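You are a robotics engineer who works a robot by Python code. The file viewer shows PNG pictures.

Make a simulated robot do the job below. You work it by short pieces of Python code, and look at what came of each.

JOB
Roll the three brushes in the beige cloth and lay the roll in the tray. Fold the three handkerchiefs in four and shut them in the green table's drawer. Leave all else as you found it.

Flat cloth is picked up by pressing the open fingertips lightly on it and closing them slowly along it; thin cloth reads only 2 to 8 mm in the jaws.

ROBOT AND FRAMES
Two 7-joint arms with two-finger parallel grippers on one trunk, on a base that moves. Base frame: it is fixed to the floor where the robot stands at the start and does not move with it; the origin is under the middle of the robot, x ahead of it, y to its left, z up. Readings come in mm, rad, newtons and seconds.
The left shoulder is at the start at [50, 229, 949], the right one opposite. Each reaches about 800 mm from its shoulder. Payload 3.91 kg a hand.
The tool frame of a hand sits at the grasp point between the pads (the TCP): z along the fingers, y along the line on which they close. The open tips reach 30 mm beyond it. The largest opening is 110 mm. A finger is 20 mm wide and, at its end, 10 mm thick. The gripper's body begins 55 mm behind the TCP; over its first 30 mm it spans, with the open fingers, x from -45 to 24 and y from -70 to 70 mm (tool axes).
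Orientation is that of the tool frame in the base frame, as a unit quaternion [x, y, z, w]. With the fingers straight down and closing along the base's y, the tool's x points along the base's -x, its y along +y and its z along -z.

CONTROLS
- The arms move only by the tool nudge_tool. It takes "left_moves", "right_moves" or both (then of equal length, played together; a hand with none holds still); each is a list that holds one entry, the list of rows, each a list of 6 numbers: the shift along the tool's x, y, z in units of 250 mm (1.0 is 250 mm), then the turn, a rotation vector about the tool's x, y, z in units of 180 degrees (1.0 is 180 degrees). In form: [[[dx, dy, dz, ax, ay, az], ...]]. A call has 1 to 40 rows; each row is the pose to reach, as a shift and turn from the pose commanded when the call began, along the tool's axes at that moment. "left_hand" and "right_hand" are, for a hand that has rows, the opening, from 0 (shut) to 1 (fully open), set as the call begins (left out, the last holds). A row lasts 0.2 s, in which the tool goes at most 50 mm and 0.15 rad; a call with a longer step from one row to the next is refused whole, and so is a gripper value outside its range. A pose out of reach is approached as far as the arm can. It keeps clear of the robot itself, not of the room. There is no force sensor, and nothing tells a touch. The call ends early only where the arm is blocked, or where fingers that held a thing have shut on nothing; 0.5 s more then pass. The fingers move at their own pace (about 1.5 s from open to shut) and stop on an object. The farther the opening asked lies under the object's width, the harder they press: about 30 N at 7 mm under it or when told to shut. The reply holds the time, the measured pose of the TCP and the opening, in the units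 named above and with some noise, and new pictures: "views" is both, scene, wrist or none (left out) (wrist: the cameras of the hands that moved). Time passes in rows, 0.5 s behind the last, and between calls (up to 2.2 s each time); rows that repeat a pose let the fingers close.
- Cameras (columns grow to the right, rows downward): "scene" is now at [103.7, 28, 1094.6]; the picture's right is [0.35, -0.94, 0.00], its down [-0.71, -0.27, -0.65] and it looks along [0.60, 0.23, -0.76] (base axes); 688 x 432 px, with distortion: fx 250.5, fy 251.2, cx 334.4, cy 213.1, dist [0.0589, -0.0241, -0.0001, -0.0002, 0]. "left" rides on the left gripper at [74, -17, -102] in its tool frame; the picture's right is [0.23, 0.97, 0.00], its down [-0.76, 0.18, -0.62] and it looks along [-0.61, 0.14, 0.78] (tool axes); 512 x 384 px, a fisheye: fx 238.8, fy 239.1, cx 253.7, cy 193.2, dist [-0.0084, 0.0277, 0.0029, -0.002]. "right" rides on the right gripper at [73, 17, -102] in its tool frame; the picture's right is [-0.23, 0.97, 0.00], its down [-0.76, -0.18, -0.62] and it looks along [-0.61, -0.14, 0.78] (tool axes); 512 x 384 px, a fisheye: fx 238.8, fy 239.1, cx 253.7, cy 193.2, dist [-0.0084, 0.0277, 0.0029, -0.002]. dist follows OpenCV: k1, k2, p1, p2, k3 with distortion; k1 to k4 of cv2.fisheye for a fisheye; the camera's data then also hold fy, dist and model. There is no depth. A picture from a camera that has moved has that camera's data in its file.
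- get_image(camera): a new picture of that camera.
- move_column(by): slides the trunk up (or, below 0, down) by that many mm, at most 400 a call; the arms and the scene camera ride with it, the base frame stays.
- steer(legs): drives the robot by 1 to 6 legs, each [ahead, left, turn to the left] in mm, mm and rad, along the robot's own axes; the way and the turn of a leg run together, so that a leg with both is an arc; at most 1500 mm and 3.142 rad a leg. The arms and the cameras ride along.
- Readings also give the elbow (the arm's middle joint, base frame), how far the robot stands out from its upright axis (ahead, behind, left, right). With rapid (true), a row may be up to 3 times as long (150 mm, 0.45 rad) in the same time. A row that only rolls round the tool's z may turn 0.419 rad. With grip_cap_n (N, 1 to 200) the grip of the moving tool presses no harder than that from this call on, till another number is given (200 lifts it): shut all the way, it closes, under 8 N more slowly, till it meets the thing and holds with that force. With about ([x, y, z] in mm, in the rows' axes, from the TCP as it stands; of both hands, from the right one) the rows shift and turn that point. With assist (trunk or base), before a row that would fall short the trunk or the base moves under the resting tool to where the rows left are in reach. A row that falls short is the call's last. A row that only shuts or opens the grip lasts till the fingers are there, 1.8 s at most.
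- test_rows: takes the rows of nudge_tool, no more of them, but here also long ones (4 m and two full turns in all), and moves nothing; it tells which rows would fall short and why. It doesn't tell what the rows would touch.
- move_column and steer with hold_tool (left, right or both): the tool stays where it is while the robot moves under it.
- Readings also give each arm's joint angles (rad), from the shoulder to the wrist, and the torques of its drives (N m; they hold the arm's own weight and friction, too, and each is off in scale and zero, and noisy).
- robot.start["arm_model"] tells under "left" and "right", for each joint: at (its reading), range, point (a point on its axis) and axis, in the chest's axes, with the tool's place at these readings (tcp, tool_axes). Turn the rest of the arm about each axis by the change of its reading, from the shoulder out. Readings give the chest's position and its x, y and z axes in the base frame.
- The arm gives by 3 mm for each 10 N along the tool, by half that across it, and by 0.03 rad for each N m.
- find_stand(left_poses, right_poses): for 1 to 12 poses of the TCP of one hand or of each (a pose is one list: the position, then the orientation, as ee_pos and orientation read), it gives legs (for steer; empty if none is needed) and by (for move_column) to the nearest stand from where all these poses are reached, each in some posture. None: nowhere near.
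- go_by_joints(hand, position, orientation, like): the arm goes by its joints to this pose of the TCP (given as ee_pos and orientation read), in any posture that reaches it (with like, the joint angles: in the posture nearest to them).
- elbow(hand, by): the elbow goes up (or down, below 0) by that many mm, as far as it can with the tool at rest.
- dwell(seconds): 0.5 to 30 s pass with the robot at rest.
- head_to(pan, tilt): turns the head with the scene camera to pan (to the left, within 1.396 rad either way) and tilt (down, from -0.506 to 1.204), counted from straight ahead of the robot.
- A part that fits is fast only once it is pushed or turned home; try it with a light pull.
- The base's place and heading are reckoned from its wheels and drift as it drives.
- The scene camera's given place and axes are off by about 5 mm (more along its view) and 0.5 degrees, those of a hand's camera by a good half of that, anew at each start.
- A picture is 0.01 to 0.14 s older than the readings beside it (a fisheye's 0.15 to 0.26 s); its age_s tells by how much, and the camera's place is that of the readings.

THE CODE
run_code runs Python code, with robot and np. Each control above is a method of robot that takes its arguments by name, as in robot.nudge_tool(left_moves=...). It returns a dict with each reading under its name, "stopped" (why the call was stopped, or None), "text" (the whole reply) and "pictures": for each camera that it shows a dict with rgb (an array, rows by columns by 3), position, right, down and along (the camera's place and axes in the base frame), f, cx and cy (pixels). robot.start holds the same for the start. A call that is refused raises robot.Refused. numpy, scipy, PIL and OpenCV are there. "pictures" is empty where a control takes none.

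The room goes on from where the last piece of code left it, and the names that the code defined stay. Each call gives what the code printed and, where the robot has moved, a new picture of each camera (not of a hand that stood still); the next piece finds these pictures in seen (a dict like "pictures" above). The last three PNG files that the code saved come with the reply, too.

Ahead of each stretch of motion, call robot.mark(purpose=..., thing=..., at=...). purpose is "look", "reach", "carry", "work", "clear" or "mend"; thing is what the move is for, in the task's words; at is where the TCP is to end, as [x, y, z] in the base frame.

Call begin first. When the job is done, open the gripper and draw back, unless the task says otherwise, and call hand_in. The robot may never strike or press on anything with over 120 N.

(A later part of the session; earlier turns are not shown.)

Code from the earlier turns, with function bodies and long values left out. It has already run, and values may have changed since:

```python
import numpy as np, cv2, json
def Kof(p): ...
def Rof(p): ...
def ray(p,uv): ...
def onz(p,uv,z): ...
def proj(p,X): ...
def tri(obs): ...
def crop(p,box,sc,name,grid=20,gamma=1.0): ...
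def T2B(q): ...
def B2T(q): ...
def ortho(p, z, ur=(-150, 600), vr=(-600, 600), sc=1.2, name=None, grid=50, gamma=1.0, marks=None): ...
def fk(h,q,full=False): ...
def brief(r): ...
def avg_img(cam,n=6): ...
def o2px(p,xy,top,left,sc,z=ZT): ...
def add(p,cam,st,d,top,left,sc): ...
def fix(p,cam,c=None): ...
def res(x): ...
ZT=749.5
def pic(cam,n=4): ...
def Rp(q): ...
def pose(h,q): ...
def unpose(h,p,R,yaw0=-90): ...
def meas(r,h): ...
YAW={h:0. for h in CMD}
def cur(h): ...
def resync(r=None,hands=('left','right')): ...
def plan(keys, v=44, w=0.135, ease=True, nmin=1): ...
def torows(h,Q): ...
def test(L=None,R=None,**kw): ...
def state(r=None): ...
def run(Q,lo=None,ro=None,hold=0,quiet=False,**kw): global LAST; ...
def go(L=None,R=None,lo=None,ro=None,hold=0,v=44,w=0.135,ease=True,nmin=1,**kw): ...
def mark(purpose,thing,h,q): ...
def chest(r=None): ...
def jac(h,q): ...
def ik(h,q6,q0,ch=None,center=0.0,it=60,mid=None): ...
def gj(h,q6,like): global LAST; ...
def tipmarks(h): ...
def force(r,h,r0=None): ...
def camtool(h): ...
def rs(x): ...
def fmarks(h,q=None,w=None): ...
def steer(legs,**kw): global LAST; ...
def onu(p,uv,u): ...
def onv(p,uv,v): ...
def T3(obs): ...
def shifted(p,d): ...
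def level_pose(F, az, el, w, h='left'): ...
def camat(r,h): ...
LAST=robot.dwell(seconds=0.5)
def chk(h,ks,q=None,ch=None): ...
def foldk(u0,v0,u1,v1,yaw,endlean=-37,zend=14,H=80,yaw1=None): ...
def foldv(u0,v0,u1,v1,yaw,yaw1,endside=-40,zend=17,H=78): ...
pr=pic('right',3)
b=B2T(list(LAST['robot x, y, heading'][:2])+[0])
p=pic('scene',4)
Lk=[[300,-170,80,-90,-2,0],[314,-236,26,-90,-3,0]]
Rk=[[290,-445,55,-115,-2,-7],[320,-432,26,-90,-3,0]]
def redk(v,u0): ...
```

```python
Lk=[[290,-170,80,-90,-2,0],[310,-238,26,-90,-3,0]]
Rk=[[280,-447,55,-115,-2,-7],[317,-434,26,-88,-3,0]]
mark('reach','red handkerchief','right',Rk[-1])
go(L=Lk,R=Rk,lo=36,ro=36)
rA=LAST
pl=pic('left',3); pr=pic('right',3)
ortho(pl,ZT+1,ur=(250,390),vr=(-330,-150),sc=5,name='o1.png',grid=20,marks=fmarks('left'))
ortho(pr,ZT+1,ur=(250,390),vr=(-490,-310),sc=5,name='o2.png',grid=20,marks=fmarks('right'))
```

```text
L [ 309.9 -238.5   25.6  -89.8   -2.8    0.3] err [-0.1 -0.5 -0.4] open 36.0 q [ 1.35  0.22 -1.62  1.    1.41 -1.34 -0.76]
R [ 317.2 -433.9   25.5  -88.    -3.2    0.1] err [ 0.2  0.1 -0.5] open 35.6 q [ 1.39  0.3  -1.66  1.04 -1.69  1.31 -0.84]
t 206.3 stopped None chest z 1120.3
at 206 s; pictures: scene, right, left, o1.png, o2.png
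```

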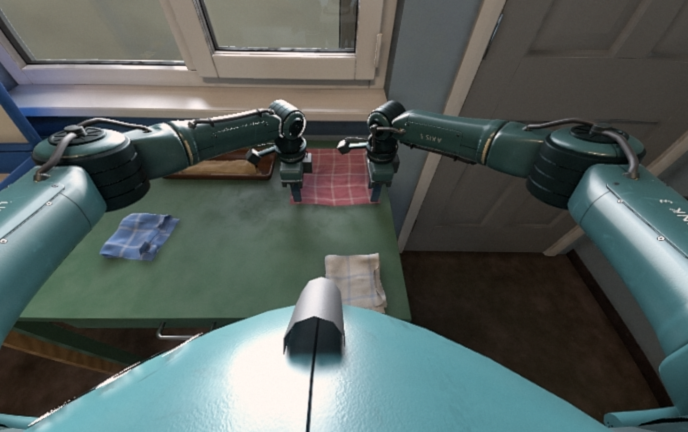

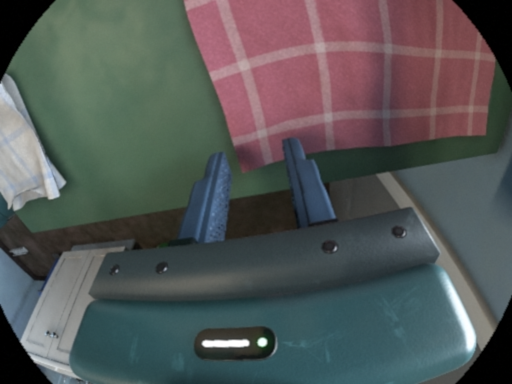

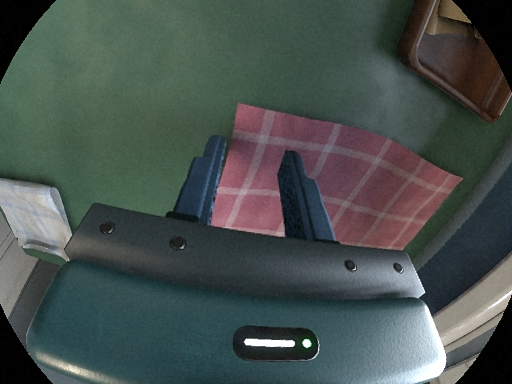

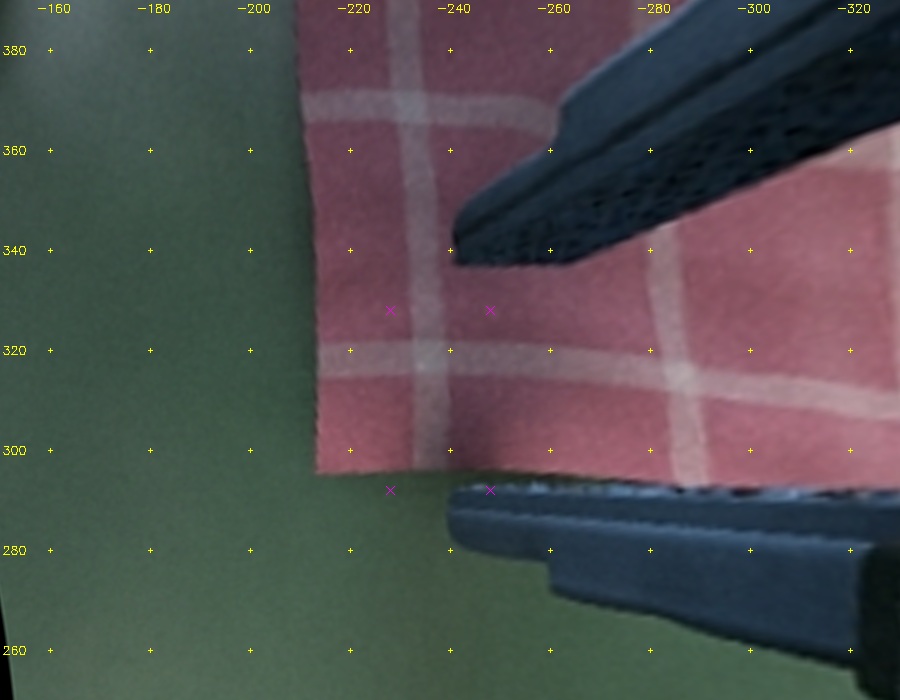

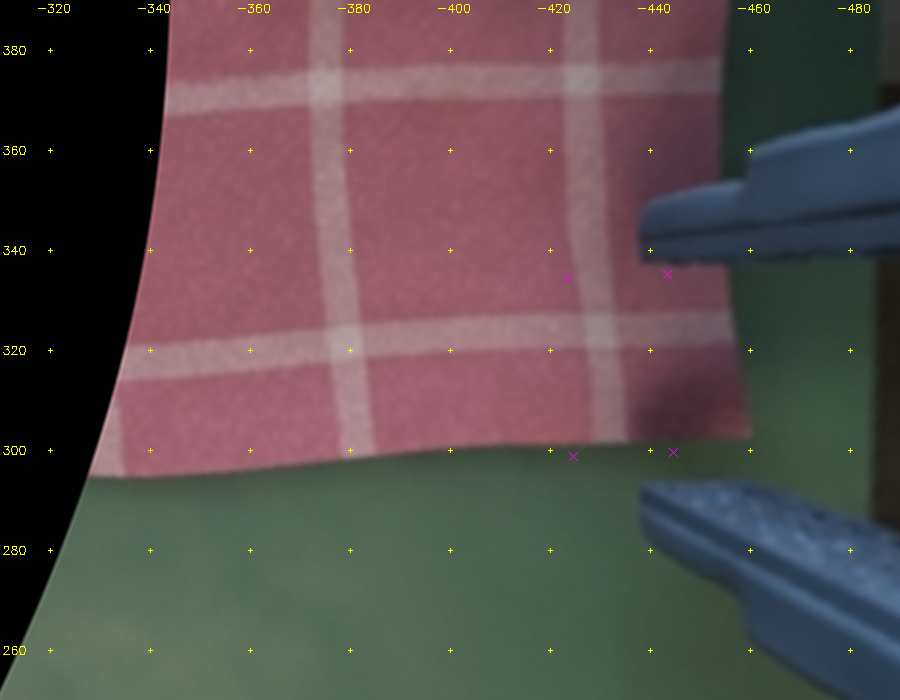

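```python
Lk=[[310,-237,-2.5,-90,-3,0]]; Rk=[[315,-432,-1.5,-88,-3,0]]
mark('reach','red handkerchief','right',Rk[-1])
go(L=Lk,R=Rk,v=14,quiet=True)
def zerr(h): return np.round(unpose(h,*meas(LAST,h),YAW[h])-cur(h),1)[:3]
print(zerr('left'),force(LAST,'left',rA).round(1),zerr('right'),force(LAST,'right',rA).round(1))
if zerr('left')[2]>1.8 and zerr('right')[2]>1.8:
    mark('work','red handkerchief','right',[325,-432,-1.5,-88,-3,0])
    go(L=[[320,-237,-2.5,-90,-3,0]],R=[[325,-432,-1.5,-88,-3,0]],lo=0,ro=0,nmin=3,ease=False,hold=3,grip_cap_n=20)
pl=pic('left',3); pr=pic('right',3)
crop(pl,(150,70,350,250),4,'c.png',0); crop(pr,(150,60,350,250),4,'c2.png',0)
```

```text
[-0.3 -0.3  3.7] [-0.9  1.9  6.7] [ 0.  -0.2  3.3] [-3.1 -2.9  7.1]
L [ 320.5 -237.9    0.5  -90.1   -3.3    0.2] err [ 0.5 -0.9  3. ] open 2.0 q [ 1.32  0.16 -1.65  0.87  1.42 -1.28 -0.83]
R [ 325.7 -431.2    1.4  -87.8   -3.1    0. ] err [0.7 0.8 2.9] open 2.0 q [ 1.34  0.24 -1.67  0.91 -1.69  1.28 -0.9 ]
t 209.0 stopped None chest z 1120.7
at 209 s; pictures: scene, right, left, c.png, c2.png
```

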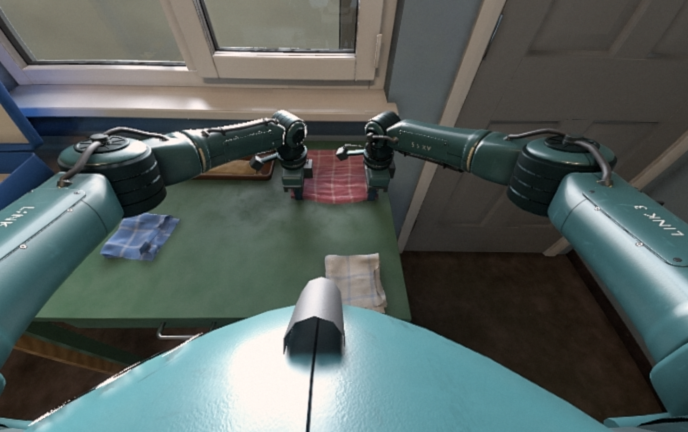

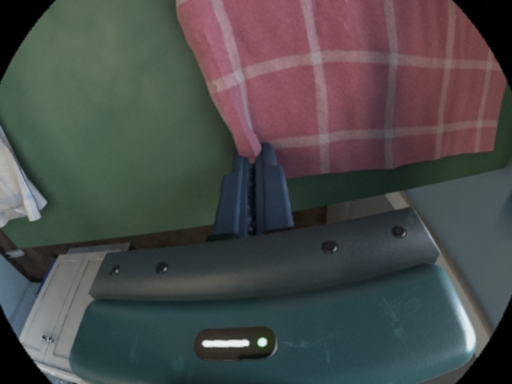

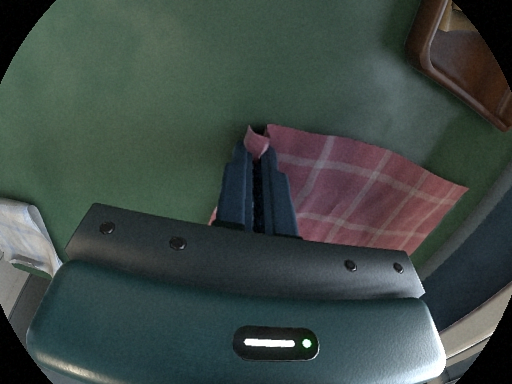

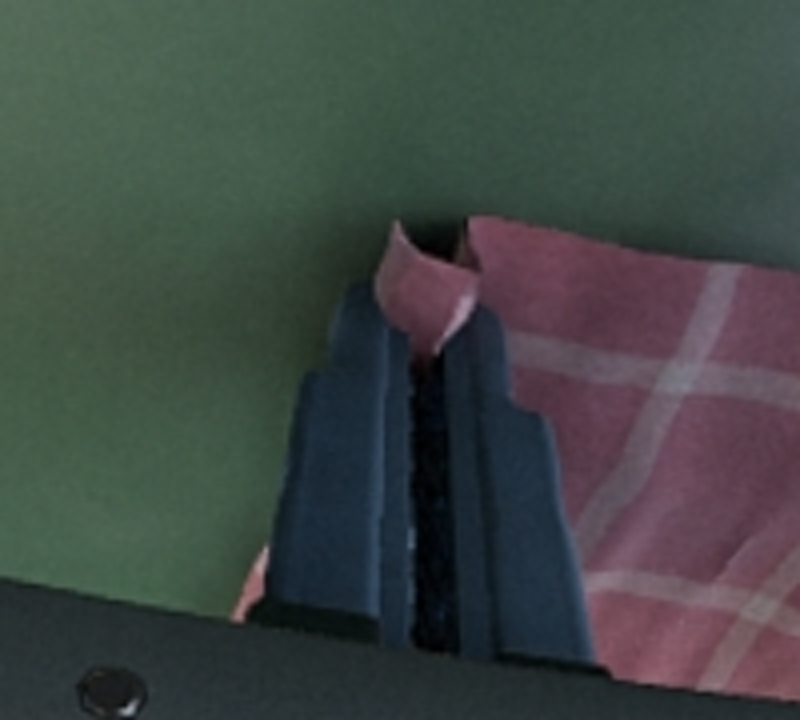

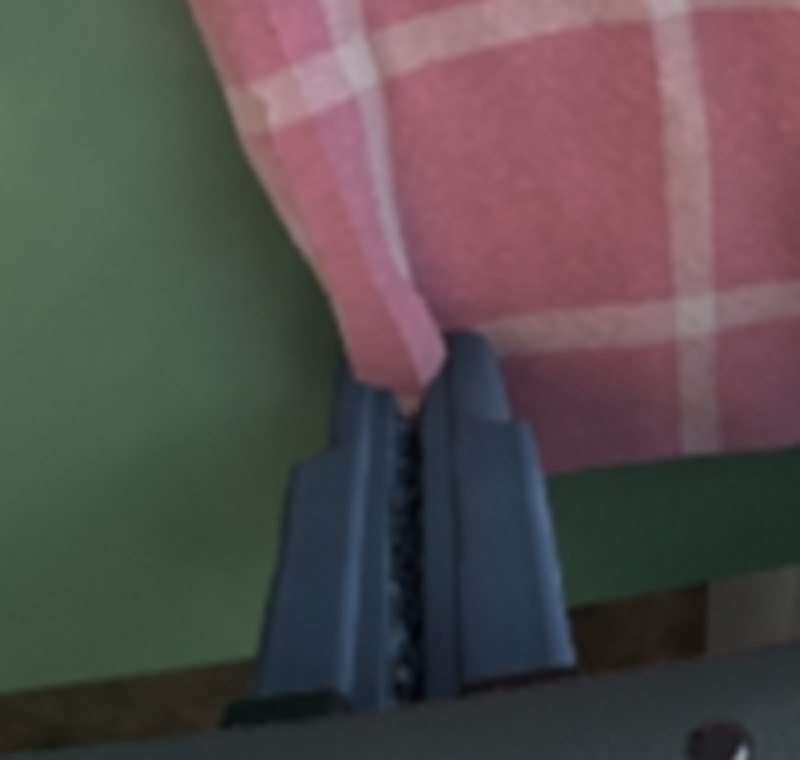

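```python
Lk=[[292,-237,40,-90,-5,0],[215,-237,84,-90,-8,0],[113,-237,92,-90,-4,0]]
Rk=[[297,-432,40,-89,-5,0],[220,-433,84,-90,-8,0],[118,-433,92,-90,-4,0]]
mark('work','red handkerchief','right',Rk[-1])
go(L=Lk,R=Rk,v=28)
pl=pic('left',3); pr=pic('right',3); p=pic('scene',3)
ortho(pl,ZT+1,ur=(80,380),vr=(-330,-150),sc=3,name='o1.png',grid=20)
ortho(pr,ZT+1,ur=(80,380),vr=(-490,-290),sc=3,name='o2.png',grid=20)
ortho(p,ZT+1,ur=(80,380),vr=(-490,-150),sc=3,name='o3.png',grid=20)
```

```text
L [ 112.8 -237.4   92.3  -90.1   -4.     0. ] err [-0.2 -0.4  0.3] open 2.0 q [ 1.48  0.56 -1.68  2.03  1.36 -1.46 -0.08]
R [ 118.  -432.9   92.2  -90.    -4.    -0.1] err [-0.   0.1  0.2] open 2.0 q [ 1.5   0.67 -1.69  2.07 -1.77  1.44 -0.15]
t 211.6 stopped None chest z 1120.1
at 212 s; pictures: scene, right, left, o1.png, o2.png, o3.png
```

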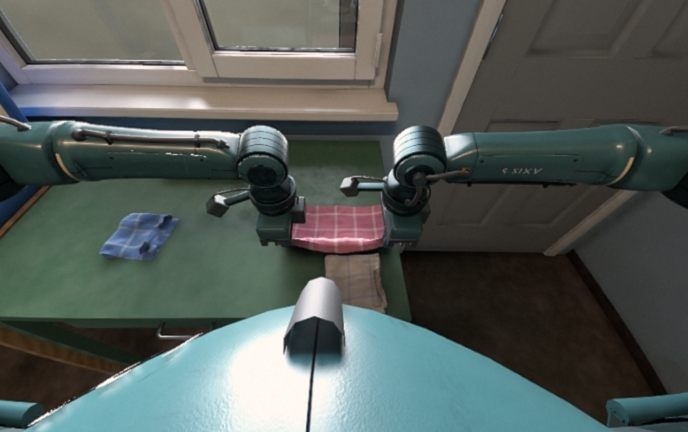

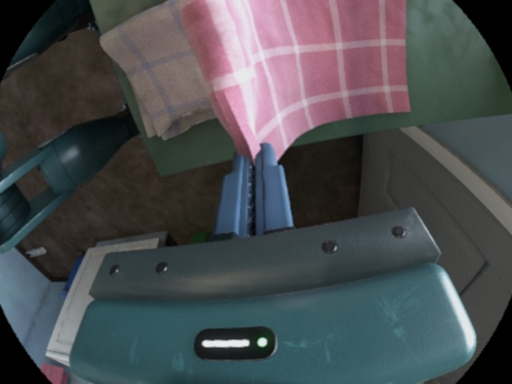

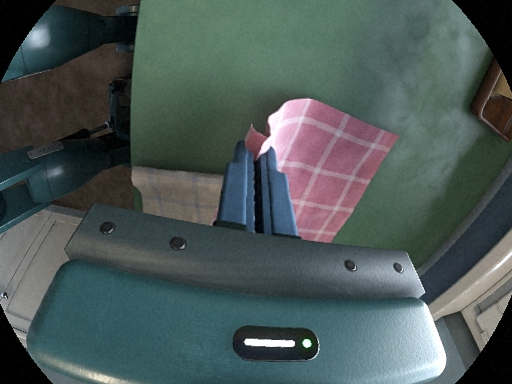

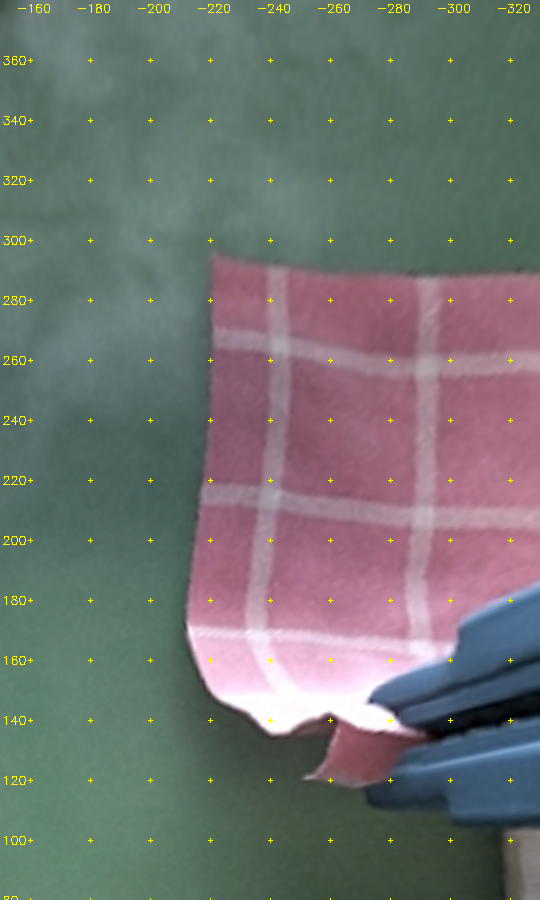

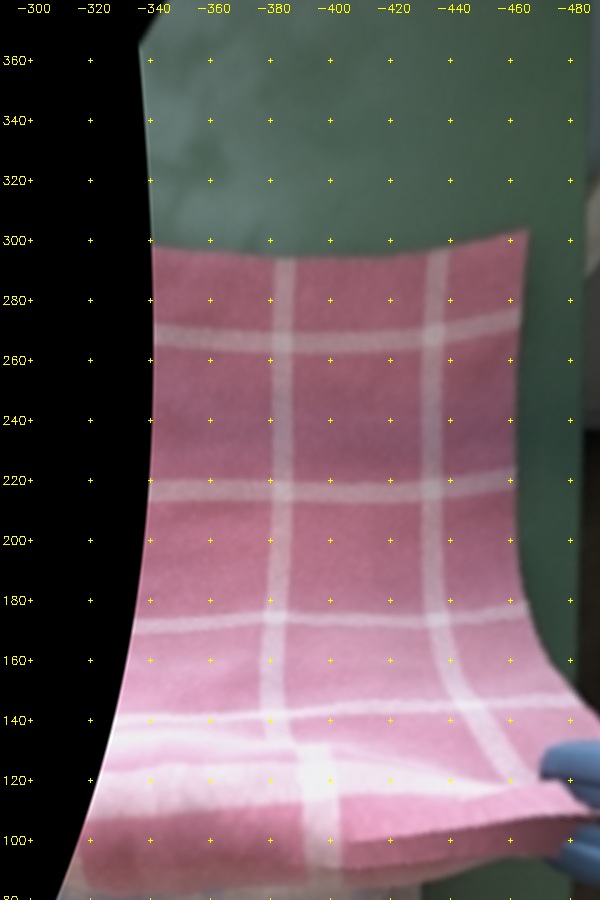

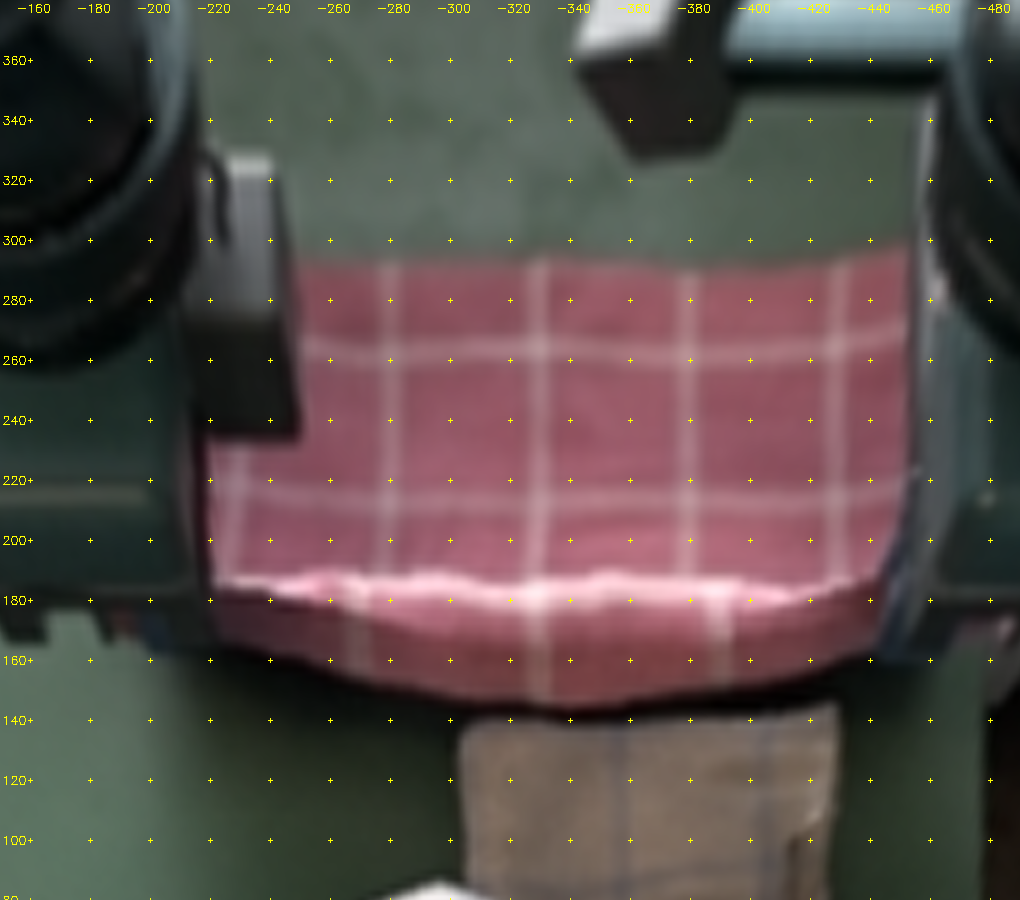

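```python
Lk=[[170,-239,88,-90,7,0],[226,-241,62,-90,14,0],[256,-242,32,-90,19,0],[266,-242,12,-90,21,0]]
Rk=[[175,-434,88,-90,7,0],[232,-436,62,-90,14,0],[262,-437,32,-89,19,0],[272,-437,13,-89,21,0]]
test(L=Lk,R=Rk)
chk('left',Lk[-1:]); chk('right',Rk[-1:])
mark('work','red handkerchief','right',Rk[-1])
go(L=Lk,R=Rk,v=26)
pl=pic('left',3); pr=pic('right',3); p=pic('scene',3)
ortho(pl,ZT+3,ur=(140,330),vr=(-330,-170),sc=4,name='o1.png',grid=20,marks=fmarks('left'))
ortho(pr,ZT+3,ur=(140,330),vr=(-490,-310),sc=4,name='o2.png',grid=20,marks=fmarks('right'))
ortho(p,ZT+3,ur=(120,340),vr=(-490,-170),sc=3,name='o3.png',grid=20)
```

```text
7 rows: every row is in reach
l [266, -242, 12, -90, 21, 0] [ 1.32 -0.05 -1.66  0.42  1.7  -1.64 -1.1 ] 0.0 0.0 [  79. -125. 1042.] margin 0.35
r [272, -437, 13, -89, 21, 0] [ 1.34  0.08 -1.68  0.54 -1.41  1.64 -1.13] 0.0 0.0 [  84. -551. 1047.] margin 0.37
L [ 266.  -242.6   12.   -89.9   20.8    0.4] err [ 0.  -0.6 -0. ] open 2.0 q [ 1.31 -0.04 -1.6   0.43  1.65 -1.65 -1.09]
R [ 271.5 -436.4   12.9  -88.8   20.8   -0.1] err [-0.5  0.6 -0.1] open 2.0 q [ 1.34  0.09 -1.66  0.55 -1.44  1.64 -1.13]
t 214.2 stopped None chest z 1120.1
at 214 s; pictures: scene, right, left, o1.png, o2.png, o3.png
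```

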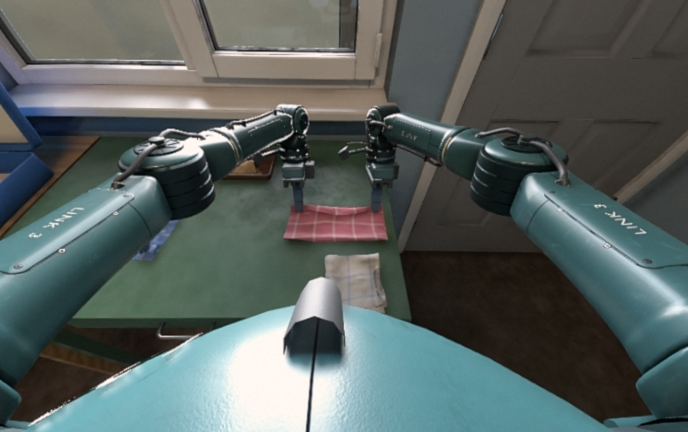

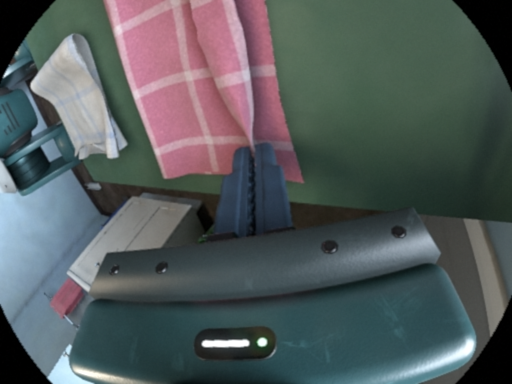

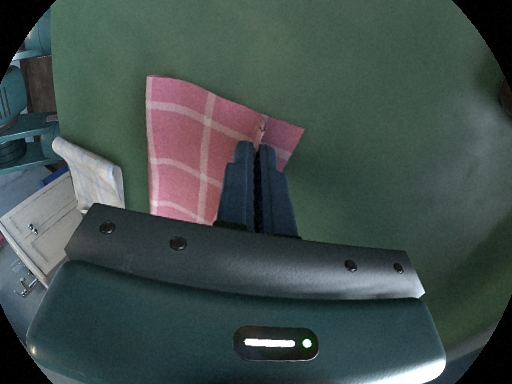

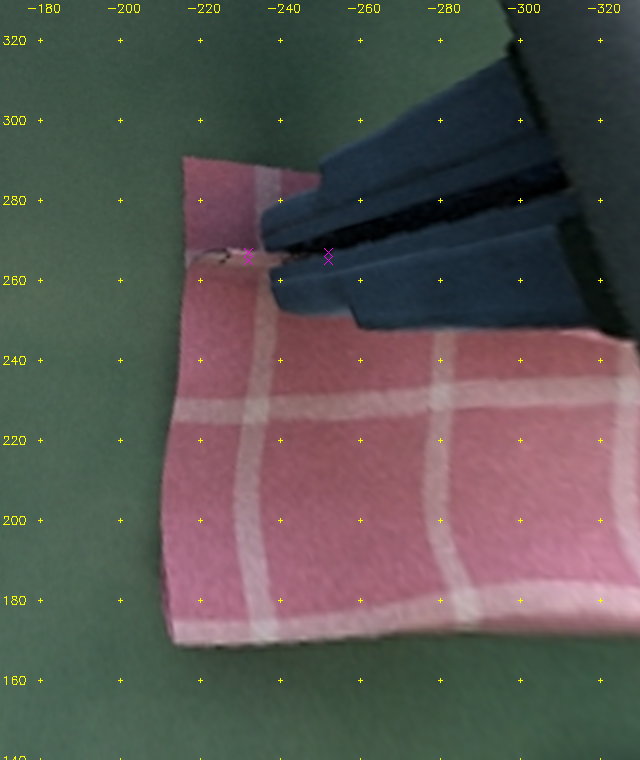

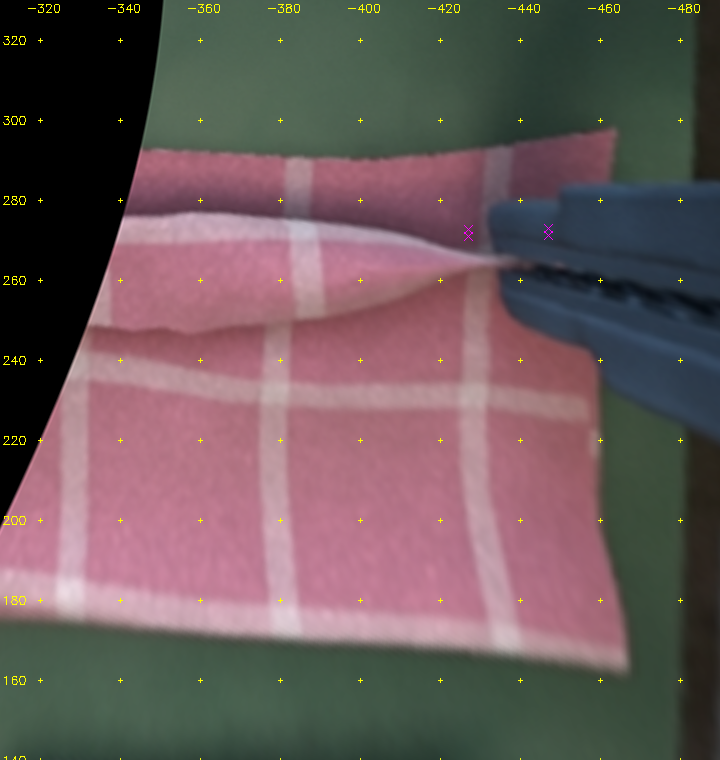

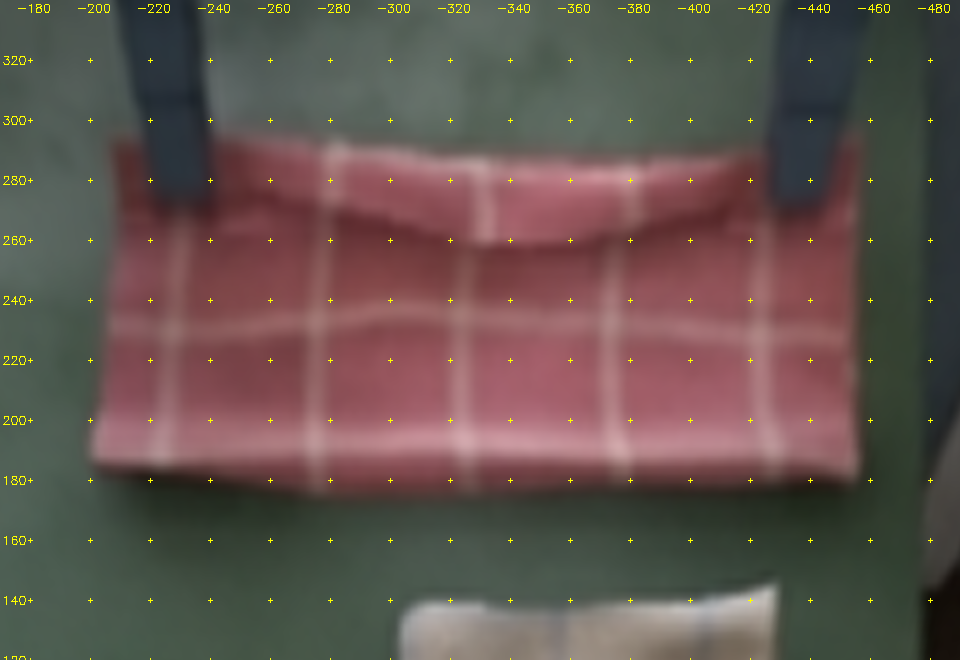

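```python
Lk=[[282,-242,12,-90,15,0],[306,-242,13,-90,8,0],[312,-240,55,-90,4,0]]
Rk=[[288,-437,13,-89,15,0],[312,-437,14,-89,8,0],[318,-437,55,-92,4,0]]
mark('clear','red handkerchief','right',Rk[-1])
go(L=[[263,-242,13,-90,21,0]],R=[[269,-437,14,-89,21,0]],lo=16,ro=16,ease=False,hold=1,quiet=True)
go(L=Lk,R=Rk,v=22)
pl=pic('left',3); pr=pic('right',3); p=pic('scene',3)
ortho(pl,ZT+3,ur=(140,330),vr=(-330,-170),sc=4,name='o1.png',grid=20,marks=fmarks('left'))
ortho(pr,ZT+3,ur=(140,330),vr=(-490,-310),sc=4,name='o2.png',grid=20,marks=fmarks('right'))
ortho(p,ZT+3,ur=(120,340),vr=(-490,-170),sc=3,name='o3.png',grid=20)
```

```text
L [ 312.  -240.6   55.   -90.     4.    -0. ] err [ 0.  -0.6 -0. ] open 16.2 q [ 1.42  0.13 -1.65  0.81  1.57 -1.46 -0.89]
R [ 318.4 -436.9   55.3  -91.9    4.1   -0.2] err [0.4 0.1 0.3] open 16.2 q [ 1.44  0.23 -1.66  0.86 -1.54  1.45 -0.9 ]
t 216.3 stopped None chest z 1119.9
at 216 s; pictures: scene, right, left, o1.png, o2.png, o3.png
```

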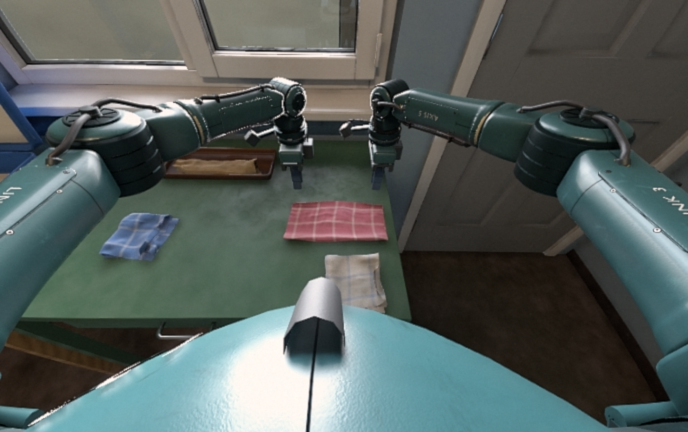

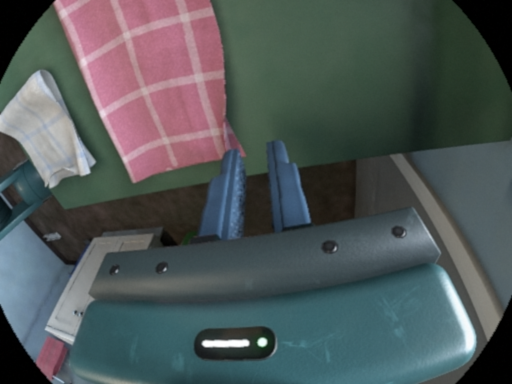

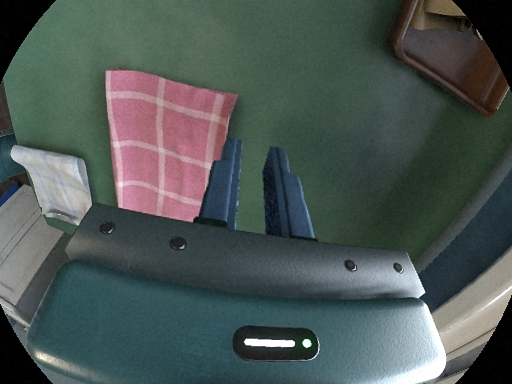

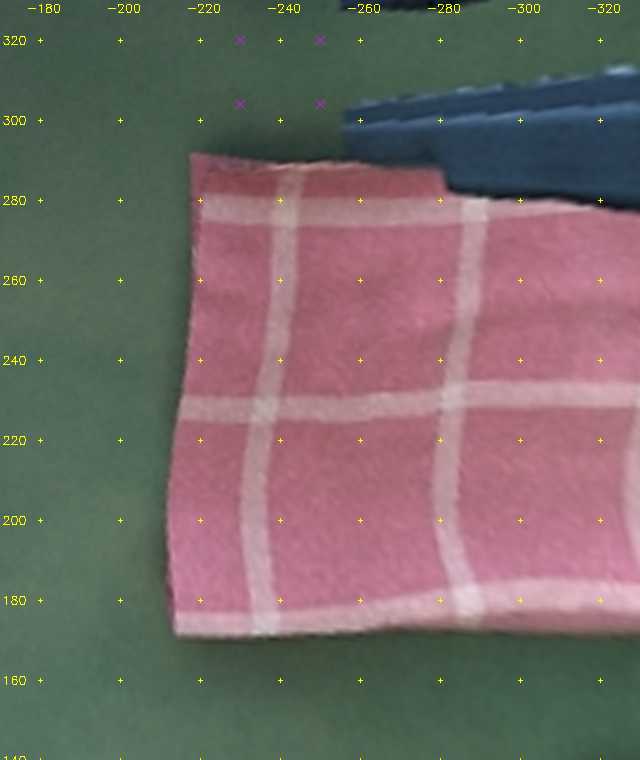

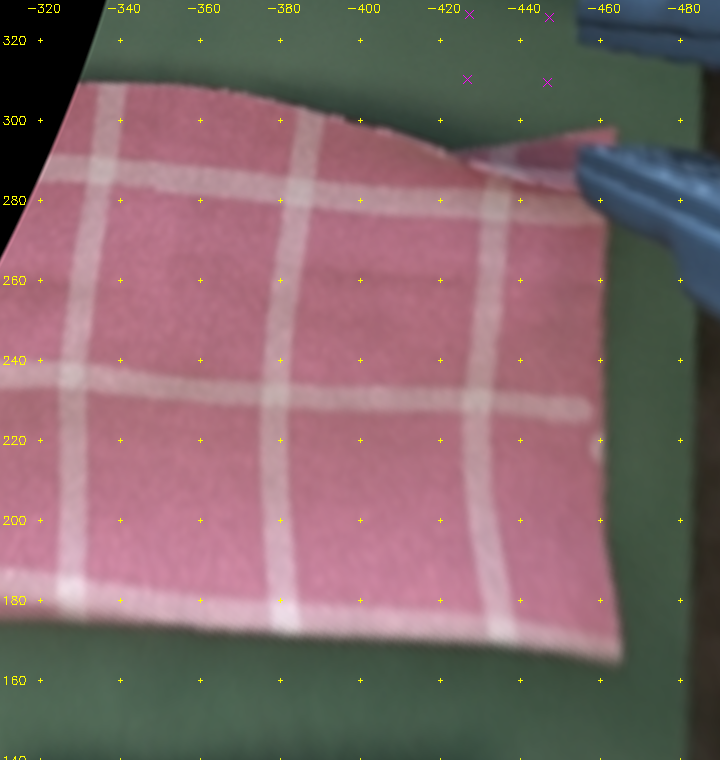

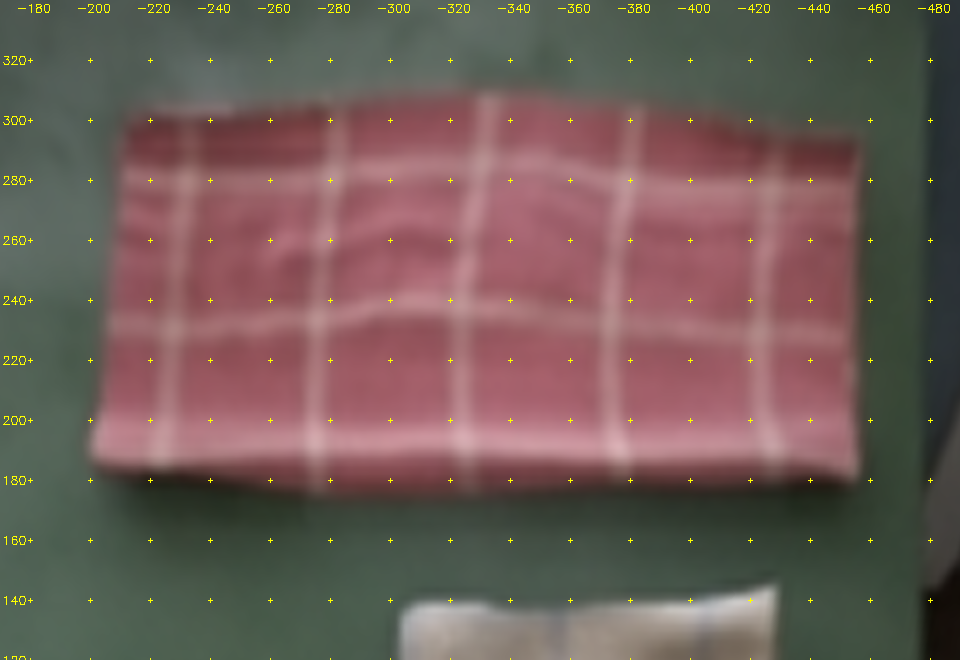

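```python
Lk=[[270,-120,100,-90,2,0],[205,-25,130,-90,0,0]]
Rk=[[280,-350,62,-48,2,0],[238,-222,28,-3,0,3]]
test(L=Lk,R=Rk)
chk('right',Rk+[[238,-222,-1,-3,0,3]]+foldv(238,-232,234,-432,-3,0,H=82)+[[234,-478,21,0,0,-38],[234,-440,70,0,0,-15],[236,-345,30,0,0,3]]);
```

```text
14 rows: every row is in reach
r [280, -350, 62, -48, 2, 0] [ 1.46  0.14 -1.68  1.03 -1.58  1.43 -1.4 ] 0.0 0.0 [  89. -570. 1082.] margin 0.54
r [238, -222, 28, -3, 0, 3] [ 1.39 -0.24 -1.74  0.77 -1.64  1.4  -2.05] 0.0 0.0 [  72. -453. 1063.] margin 0.16
r [238, -222, -1, -3, 0, 3] [ 1.33 -0.27 -1.76  0.7  -1.66  1.36 -2.08] 0.0 0.0 [  66. -444. 1047.] margin 0.13
r [237, -252, 39, -2, 0, 0] [ 1.42 -0.07 -1.72  1.   -1.63  1.38 -2.  ] 0.0 0.0 [  85. -504. 1070.] margin 0.33
r [236, -290, 71, -2, 0, -10] [ 1.44  0.19 -1.64  1.29 -1.59  1.29 -2.01] 0.0 0.0 [  87. -586. 1078.] margin 0.59
r [235, -336, 82, -1, 0, -20] [ 1.39  0.43 -1.56  1.46 -1.54  1.19 -2.12] 0.0 0.0 [  67. -658. 1068.] margin 0.82
r [234, -384, 65, 0, 0, -30] [ 1.27  0.63 -1.49  1.52 -1.44  1.07 -2.35] 0.0 0.0 [  33. -714. 1044.] margin 0.65
r [234, -420, 34, 0, 0, -37] [ 1.14  0.73 -1.43  1.47 -1.32  0.99 -2.61] 0.0 0.0 [   5. -739. 1020.] margin 0.39
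r [234, -432, 17, 0, 0, -40] [ 1.08  0.75 -1.4   1.42 -1.26  0.97 -2.73] 0.0 0.0 [  -4. -743. 1008.] margin 0.27
r [234, -478, 21, 0, 0, -38] [ 1.08  0.83 -1.39  1.42 -1.23  1.03 -2.79] 0.0 0.0 [ -17. -761. 1018.] margin 0.21
r [234, -440, 70, 0, 0, -15] [ 1.37  0.66 -1.56  1.55 -1.56  1.26 -2.27] 0.0 0.0 [  35. -720. 1070.] margin 0.73
r [236, -345, 30, 0, 0, 3] [ 1.4   0.19 -1.71  1.26 -1.71  1.41 -2.04] 0.0 0.0 [  85. -585. 1065.] margin 0.59
at 216 s; pictures: scene
```

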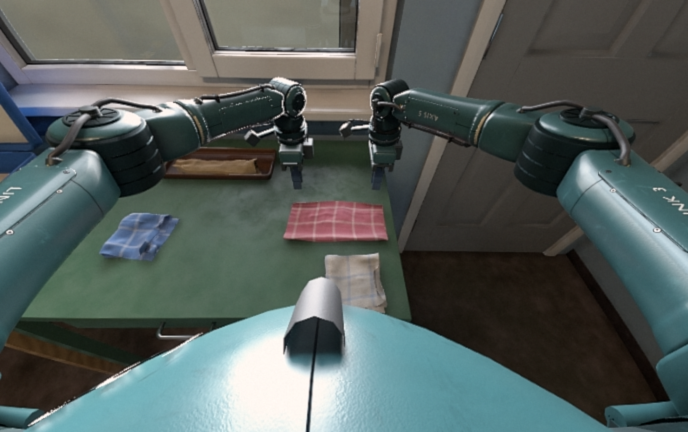

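```python
mark('reach','red handkerchief','right',Rk[-1])
go(L=Lk,R=Rk,ro=36,lo=50)
rA=LAST
pr=pic('right',3); p=pic('scene',3)
ortho(pr,ZT+2,ur=(140,330),vr=(-470,-150),sc=3.5,name='o2.png',grid=20,marks=fmarks('right'))
ortho(p,ZT+2,ur=(140,330),vr=(-470,-150),sc=3.5,name='o1.png',grid=20,marks=fmarks('right'))
```

```text
L [205.3 -25.3 130.  -90.1   0.3  -0.2] err [ 0.3 -0.3  0. ] open 50.2 q [ 1.58  0.98 -1.65  1.71  1.57 -1.5  -0.85]
R [ 237.8 -221.5   27.9   -2.9    0.1    3. ] err [-0.2  0.5 -0.1] open 36.0 q [ 1.4  -0.24 -1.75  0.78 -1.62  1.4  -2.05]
t 219.7 stopped None chest z 1119.3
at 220 s; pictures: scene, right, left, o2.png, o1.png
```

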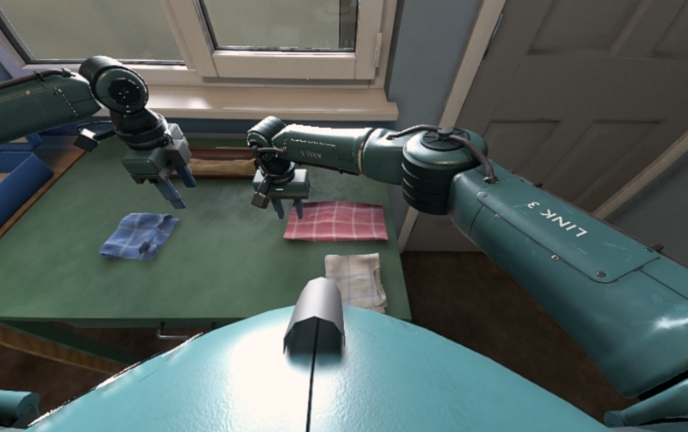

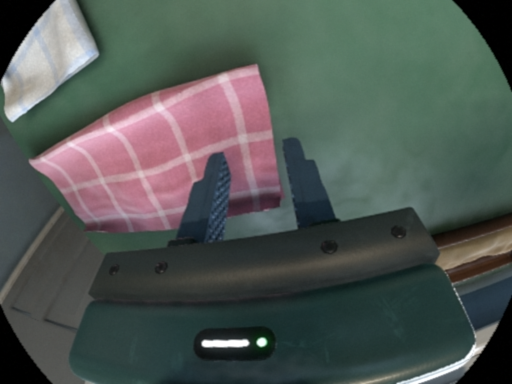

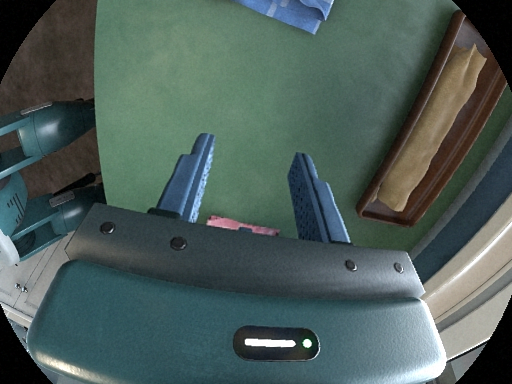

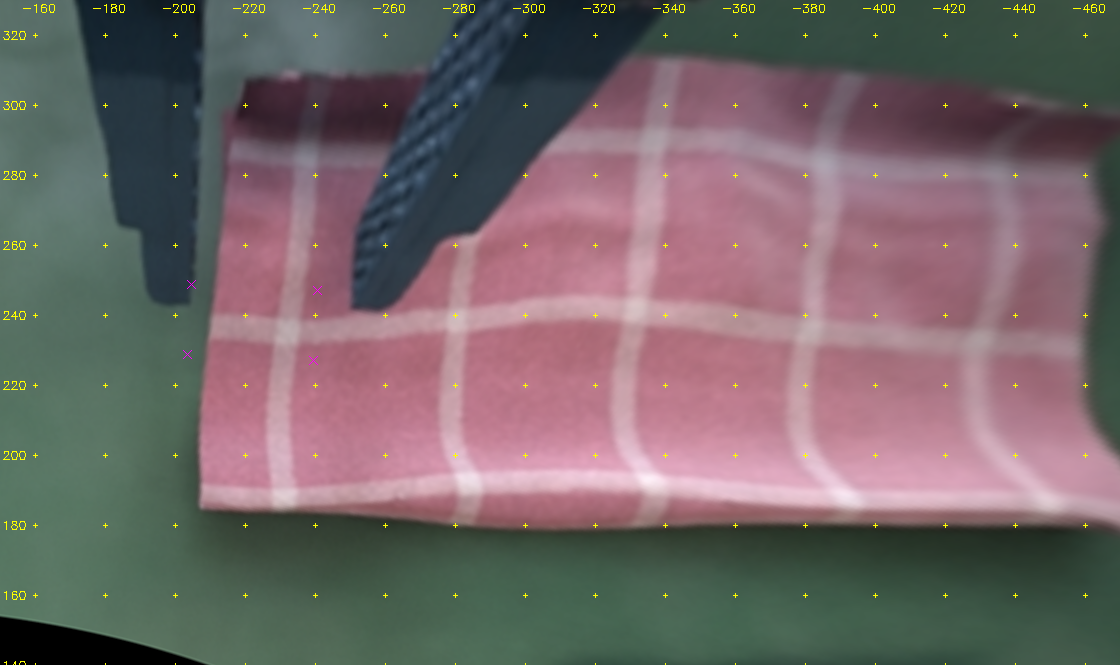

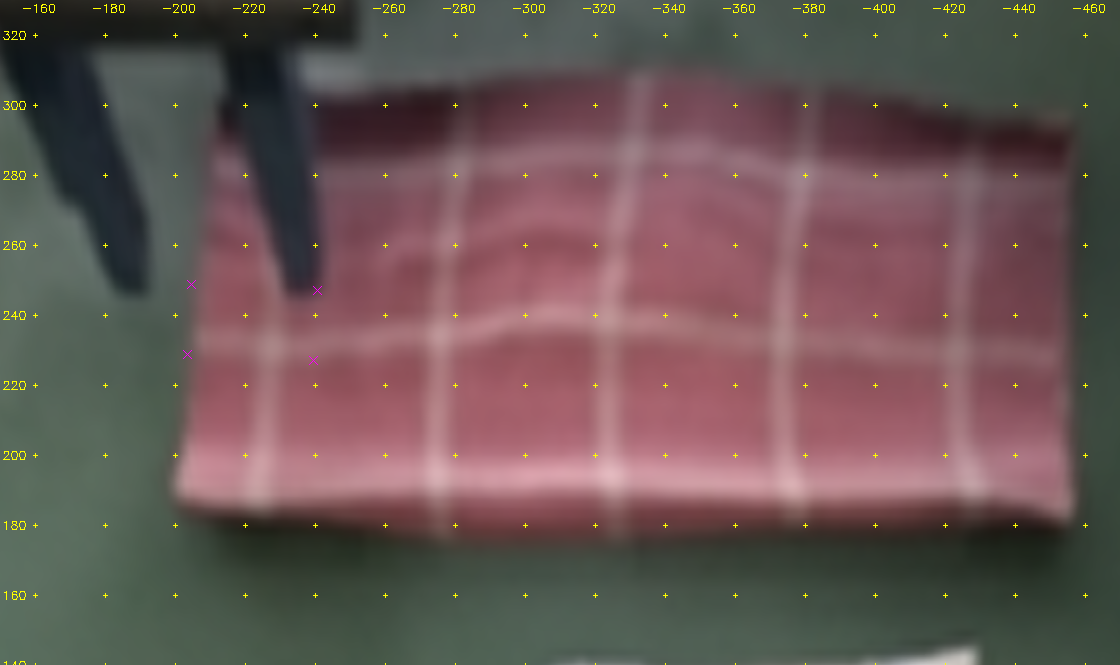

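```python
Rk=[[243,-224,-1.5,-4,0,3]]
mark('reach','red handkerchief','right',Rk[-1])
go(R=Rk,v=14,quiet=True)
e=zerr('right'); print(e,force(LAST,'right',rA).round(1))
if e[2]>1.8:
    mark('work','red handkerchief','right',[242,-234,-1.5,-4,0,3])
    go(R=[[242,-234,-1.5,-4,0,3]],ro=0,nmin=3,ease=False,hold=3,grip_cap_n=20)
pr=pic('right',3)
crop(pr,(130,40,350,250),4,'c.png',0)
```

```text
[-0.6  0.1  2.5] [-2.1 -3.3  6.7]
L [204.6 -25.3 130.4 -90.1   0.1  -0.2] err [-0.4 -0.3  0.4] open 50.2 q [ 1.58  0.98 -1.65  1.71  1.57 -1.5  -0.85]
R [ 242.6 -233.     1.1   -4.1   -0.4    2.9] err [0.6 1.  2.6] open 5.9 q [ 1.35 -0.23 -1.78  0.75 -1.64  1.35 -2.05]
t 222.4 stopped None chest z 1119.3
at 223 s; pictures: scene, right, c.png
```

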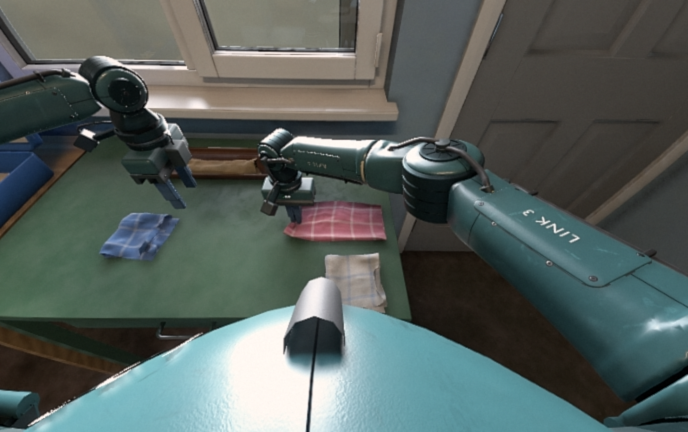

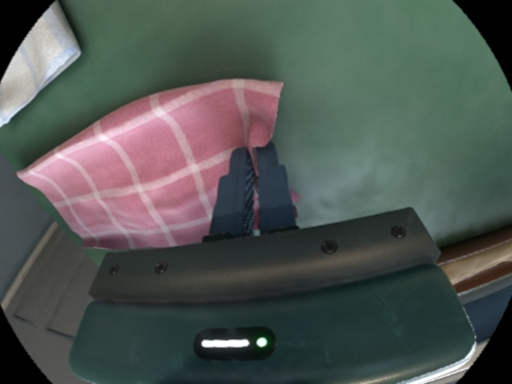

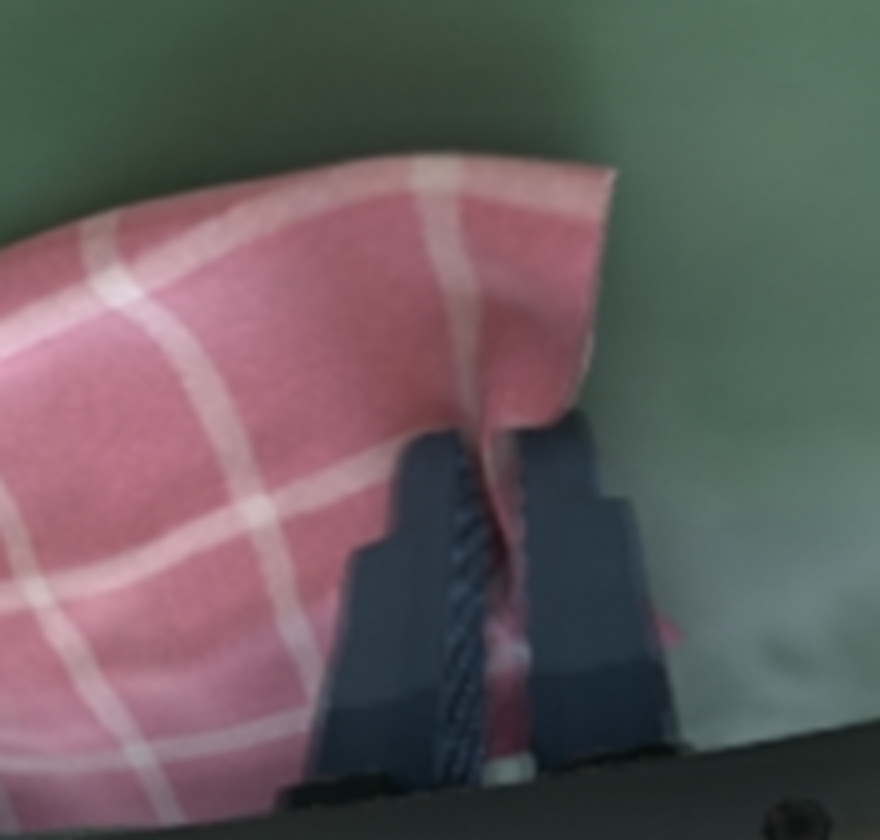

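```python
Rk=foldv(242,-234,237,-431,-4,0,H=82)
mark('work','red handkerchief','right',Rk[-1])
go(R=Rk,v=26)
pr=pic('right',3); p=pic('scene',3)
ortho(pr,ZT+3,ur=(140,330),vr=(-500,-280),sc=4,name='o2.png',grid=20,marks=fmarks('right'))
ortho(p,ZT+5,ur=(140,330),vr=(-500,-280),sc=4,name='o1.png',grid=20)
```

```text
L [204.7 -25.3 130.2 -90.1   0.3  -0.2] err [-0.3 -0.3  0.2] open 50.2 q [ 1.58  0.98 -1.65  1.71  1.57 -1.5  -0.85]
R [ 236.9 -431.3   16.8   -0.1    0.1  -39.8] err [-0.1 -0.3 -0.2] open 3.0 q [ 1.08  0.74 -1.4   1.41 -1.26  0.98 -2.73]
t 225.8 stopped None chest z 1119.3
at 226 s; pictures: scene, right, o2.png, o1.png
```

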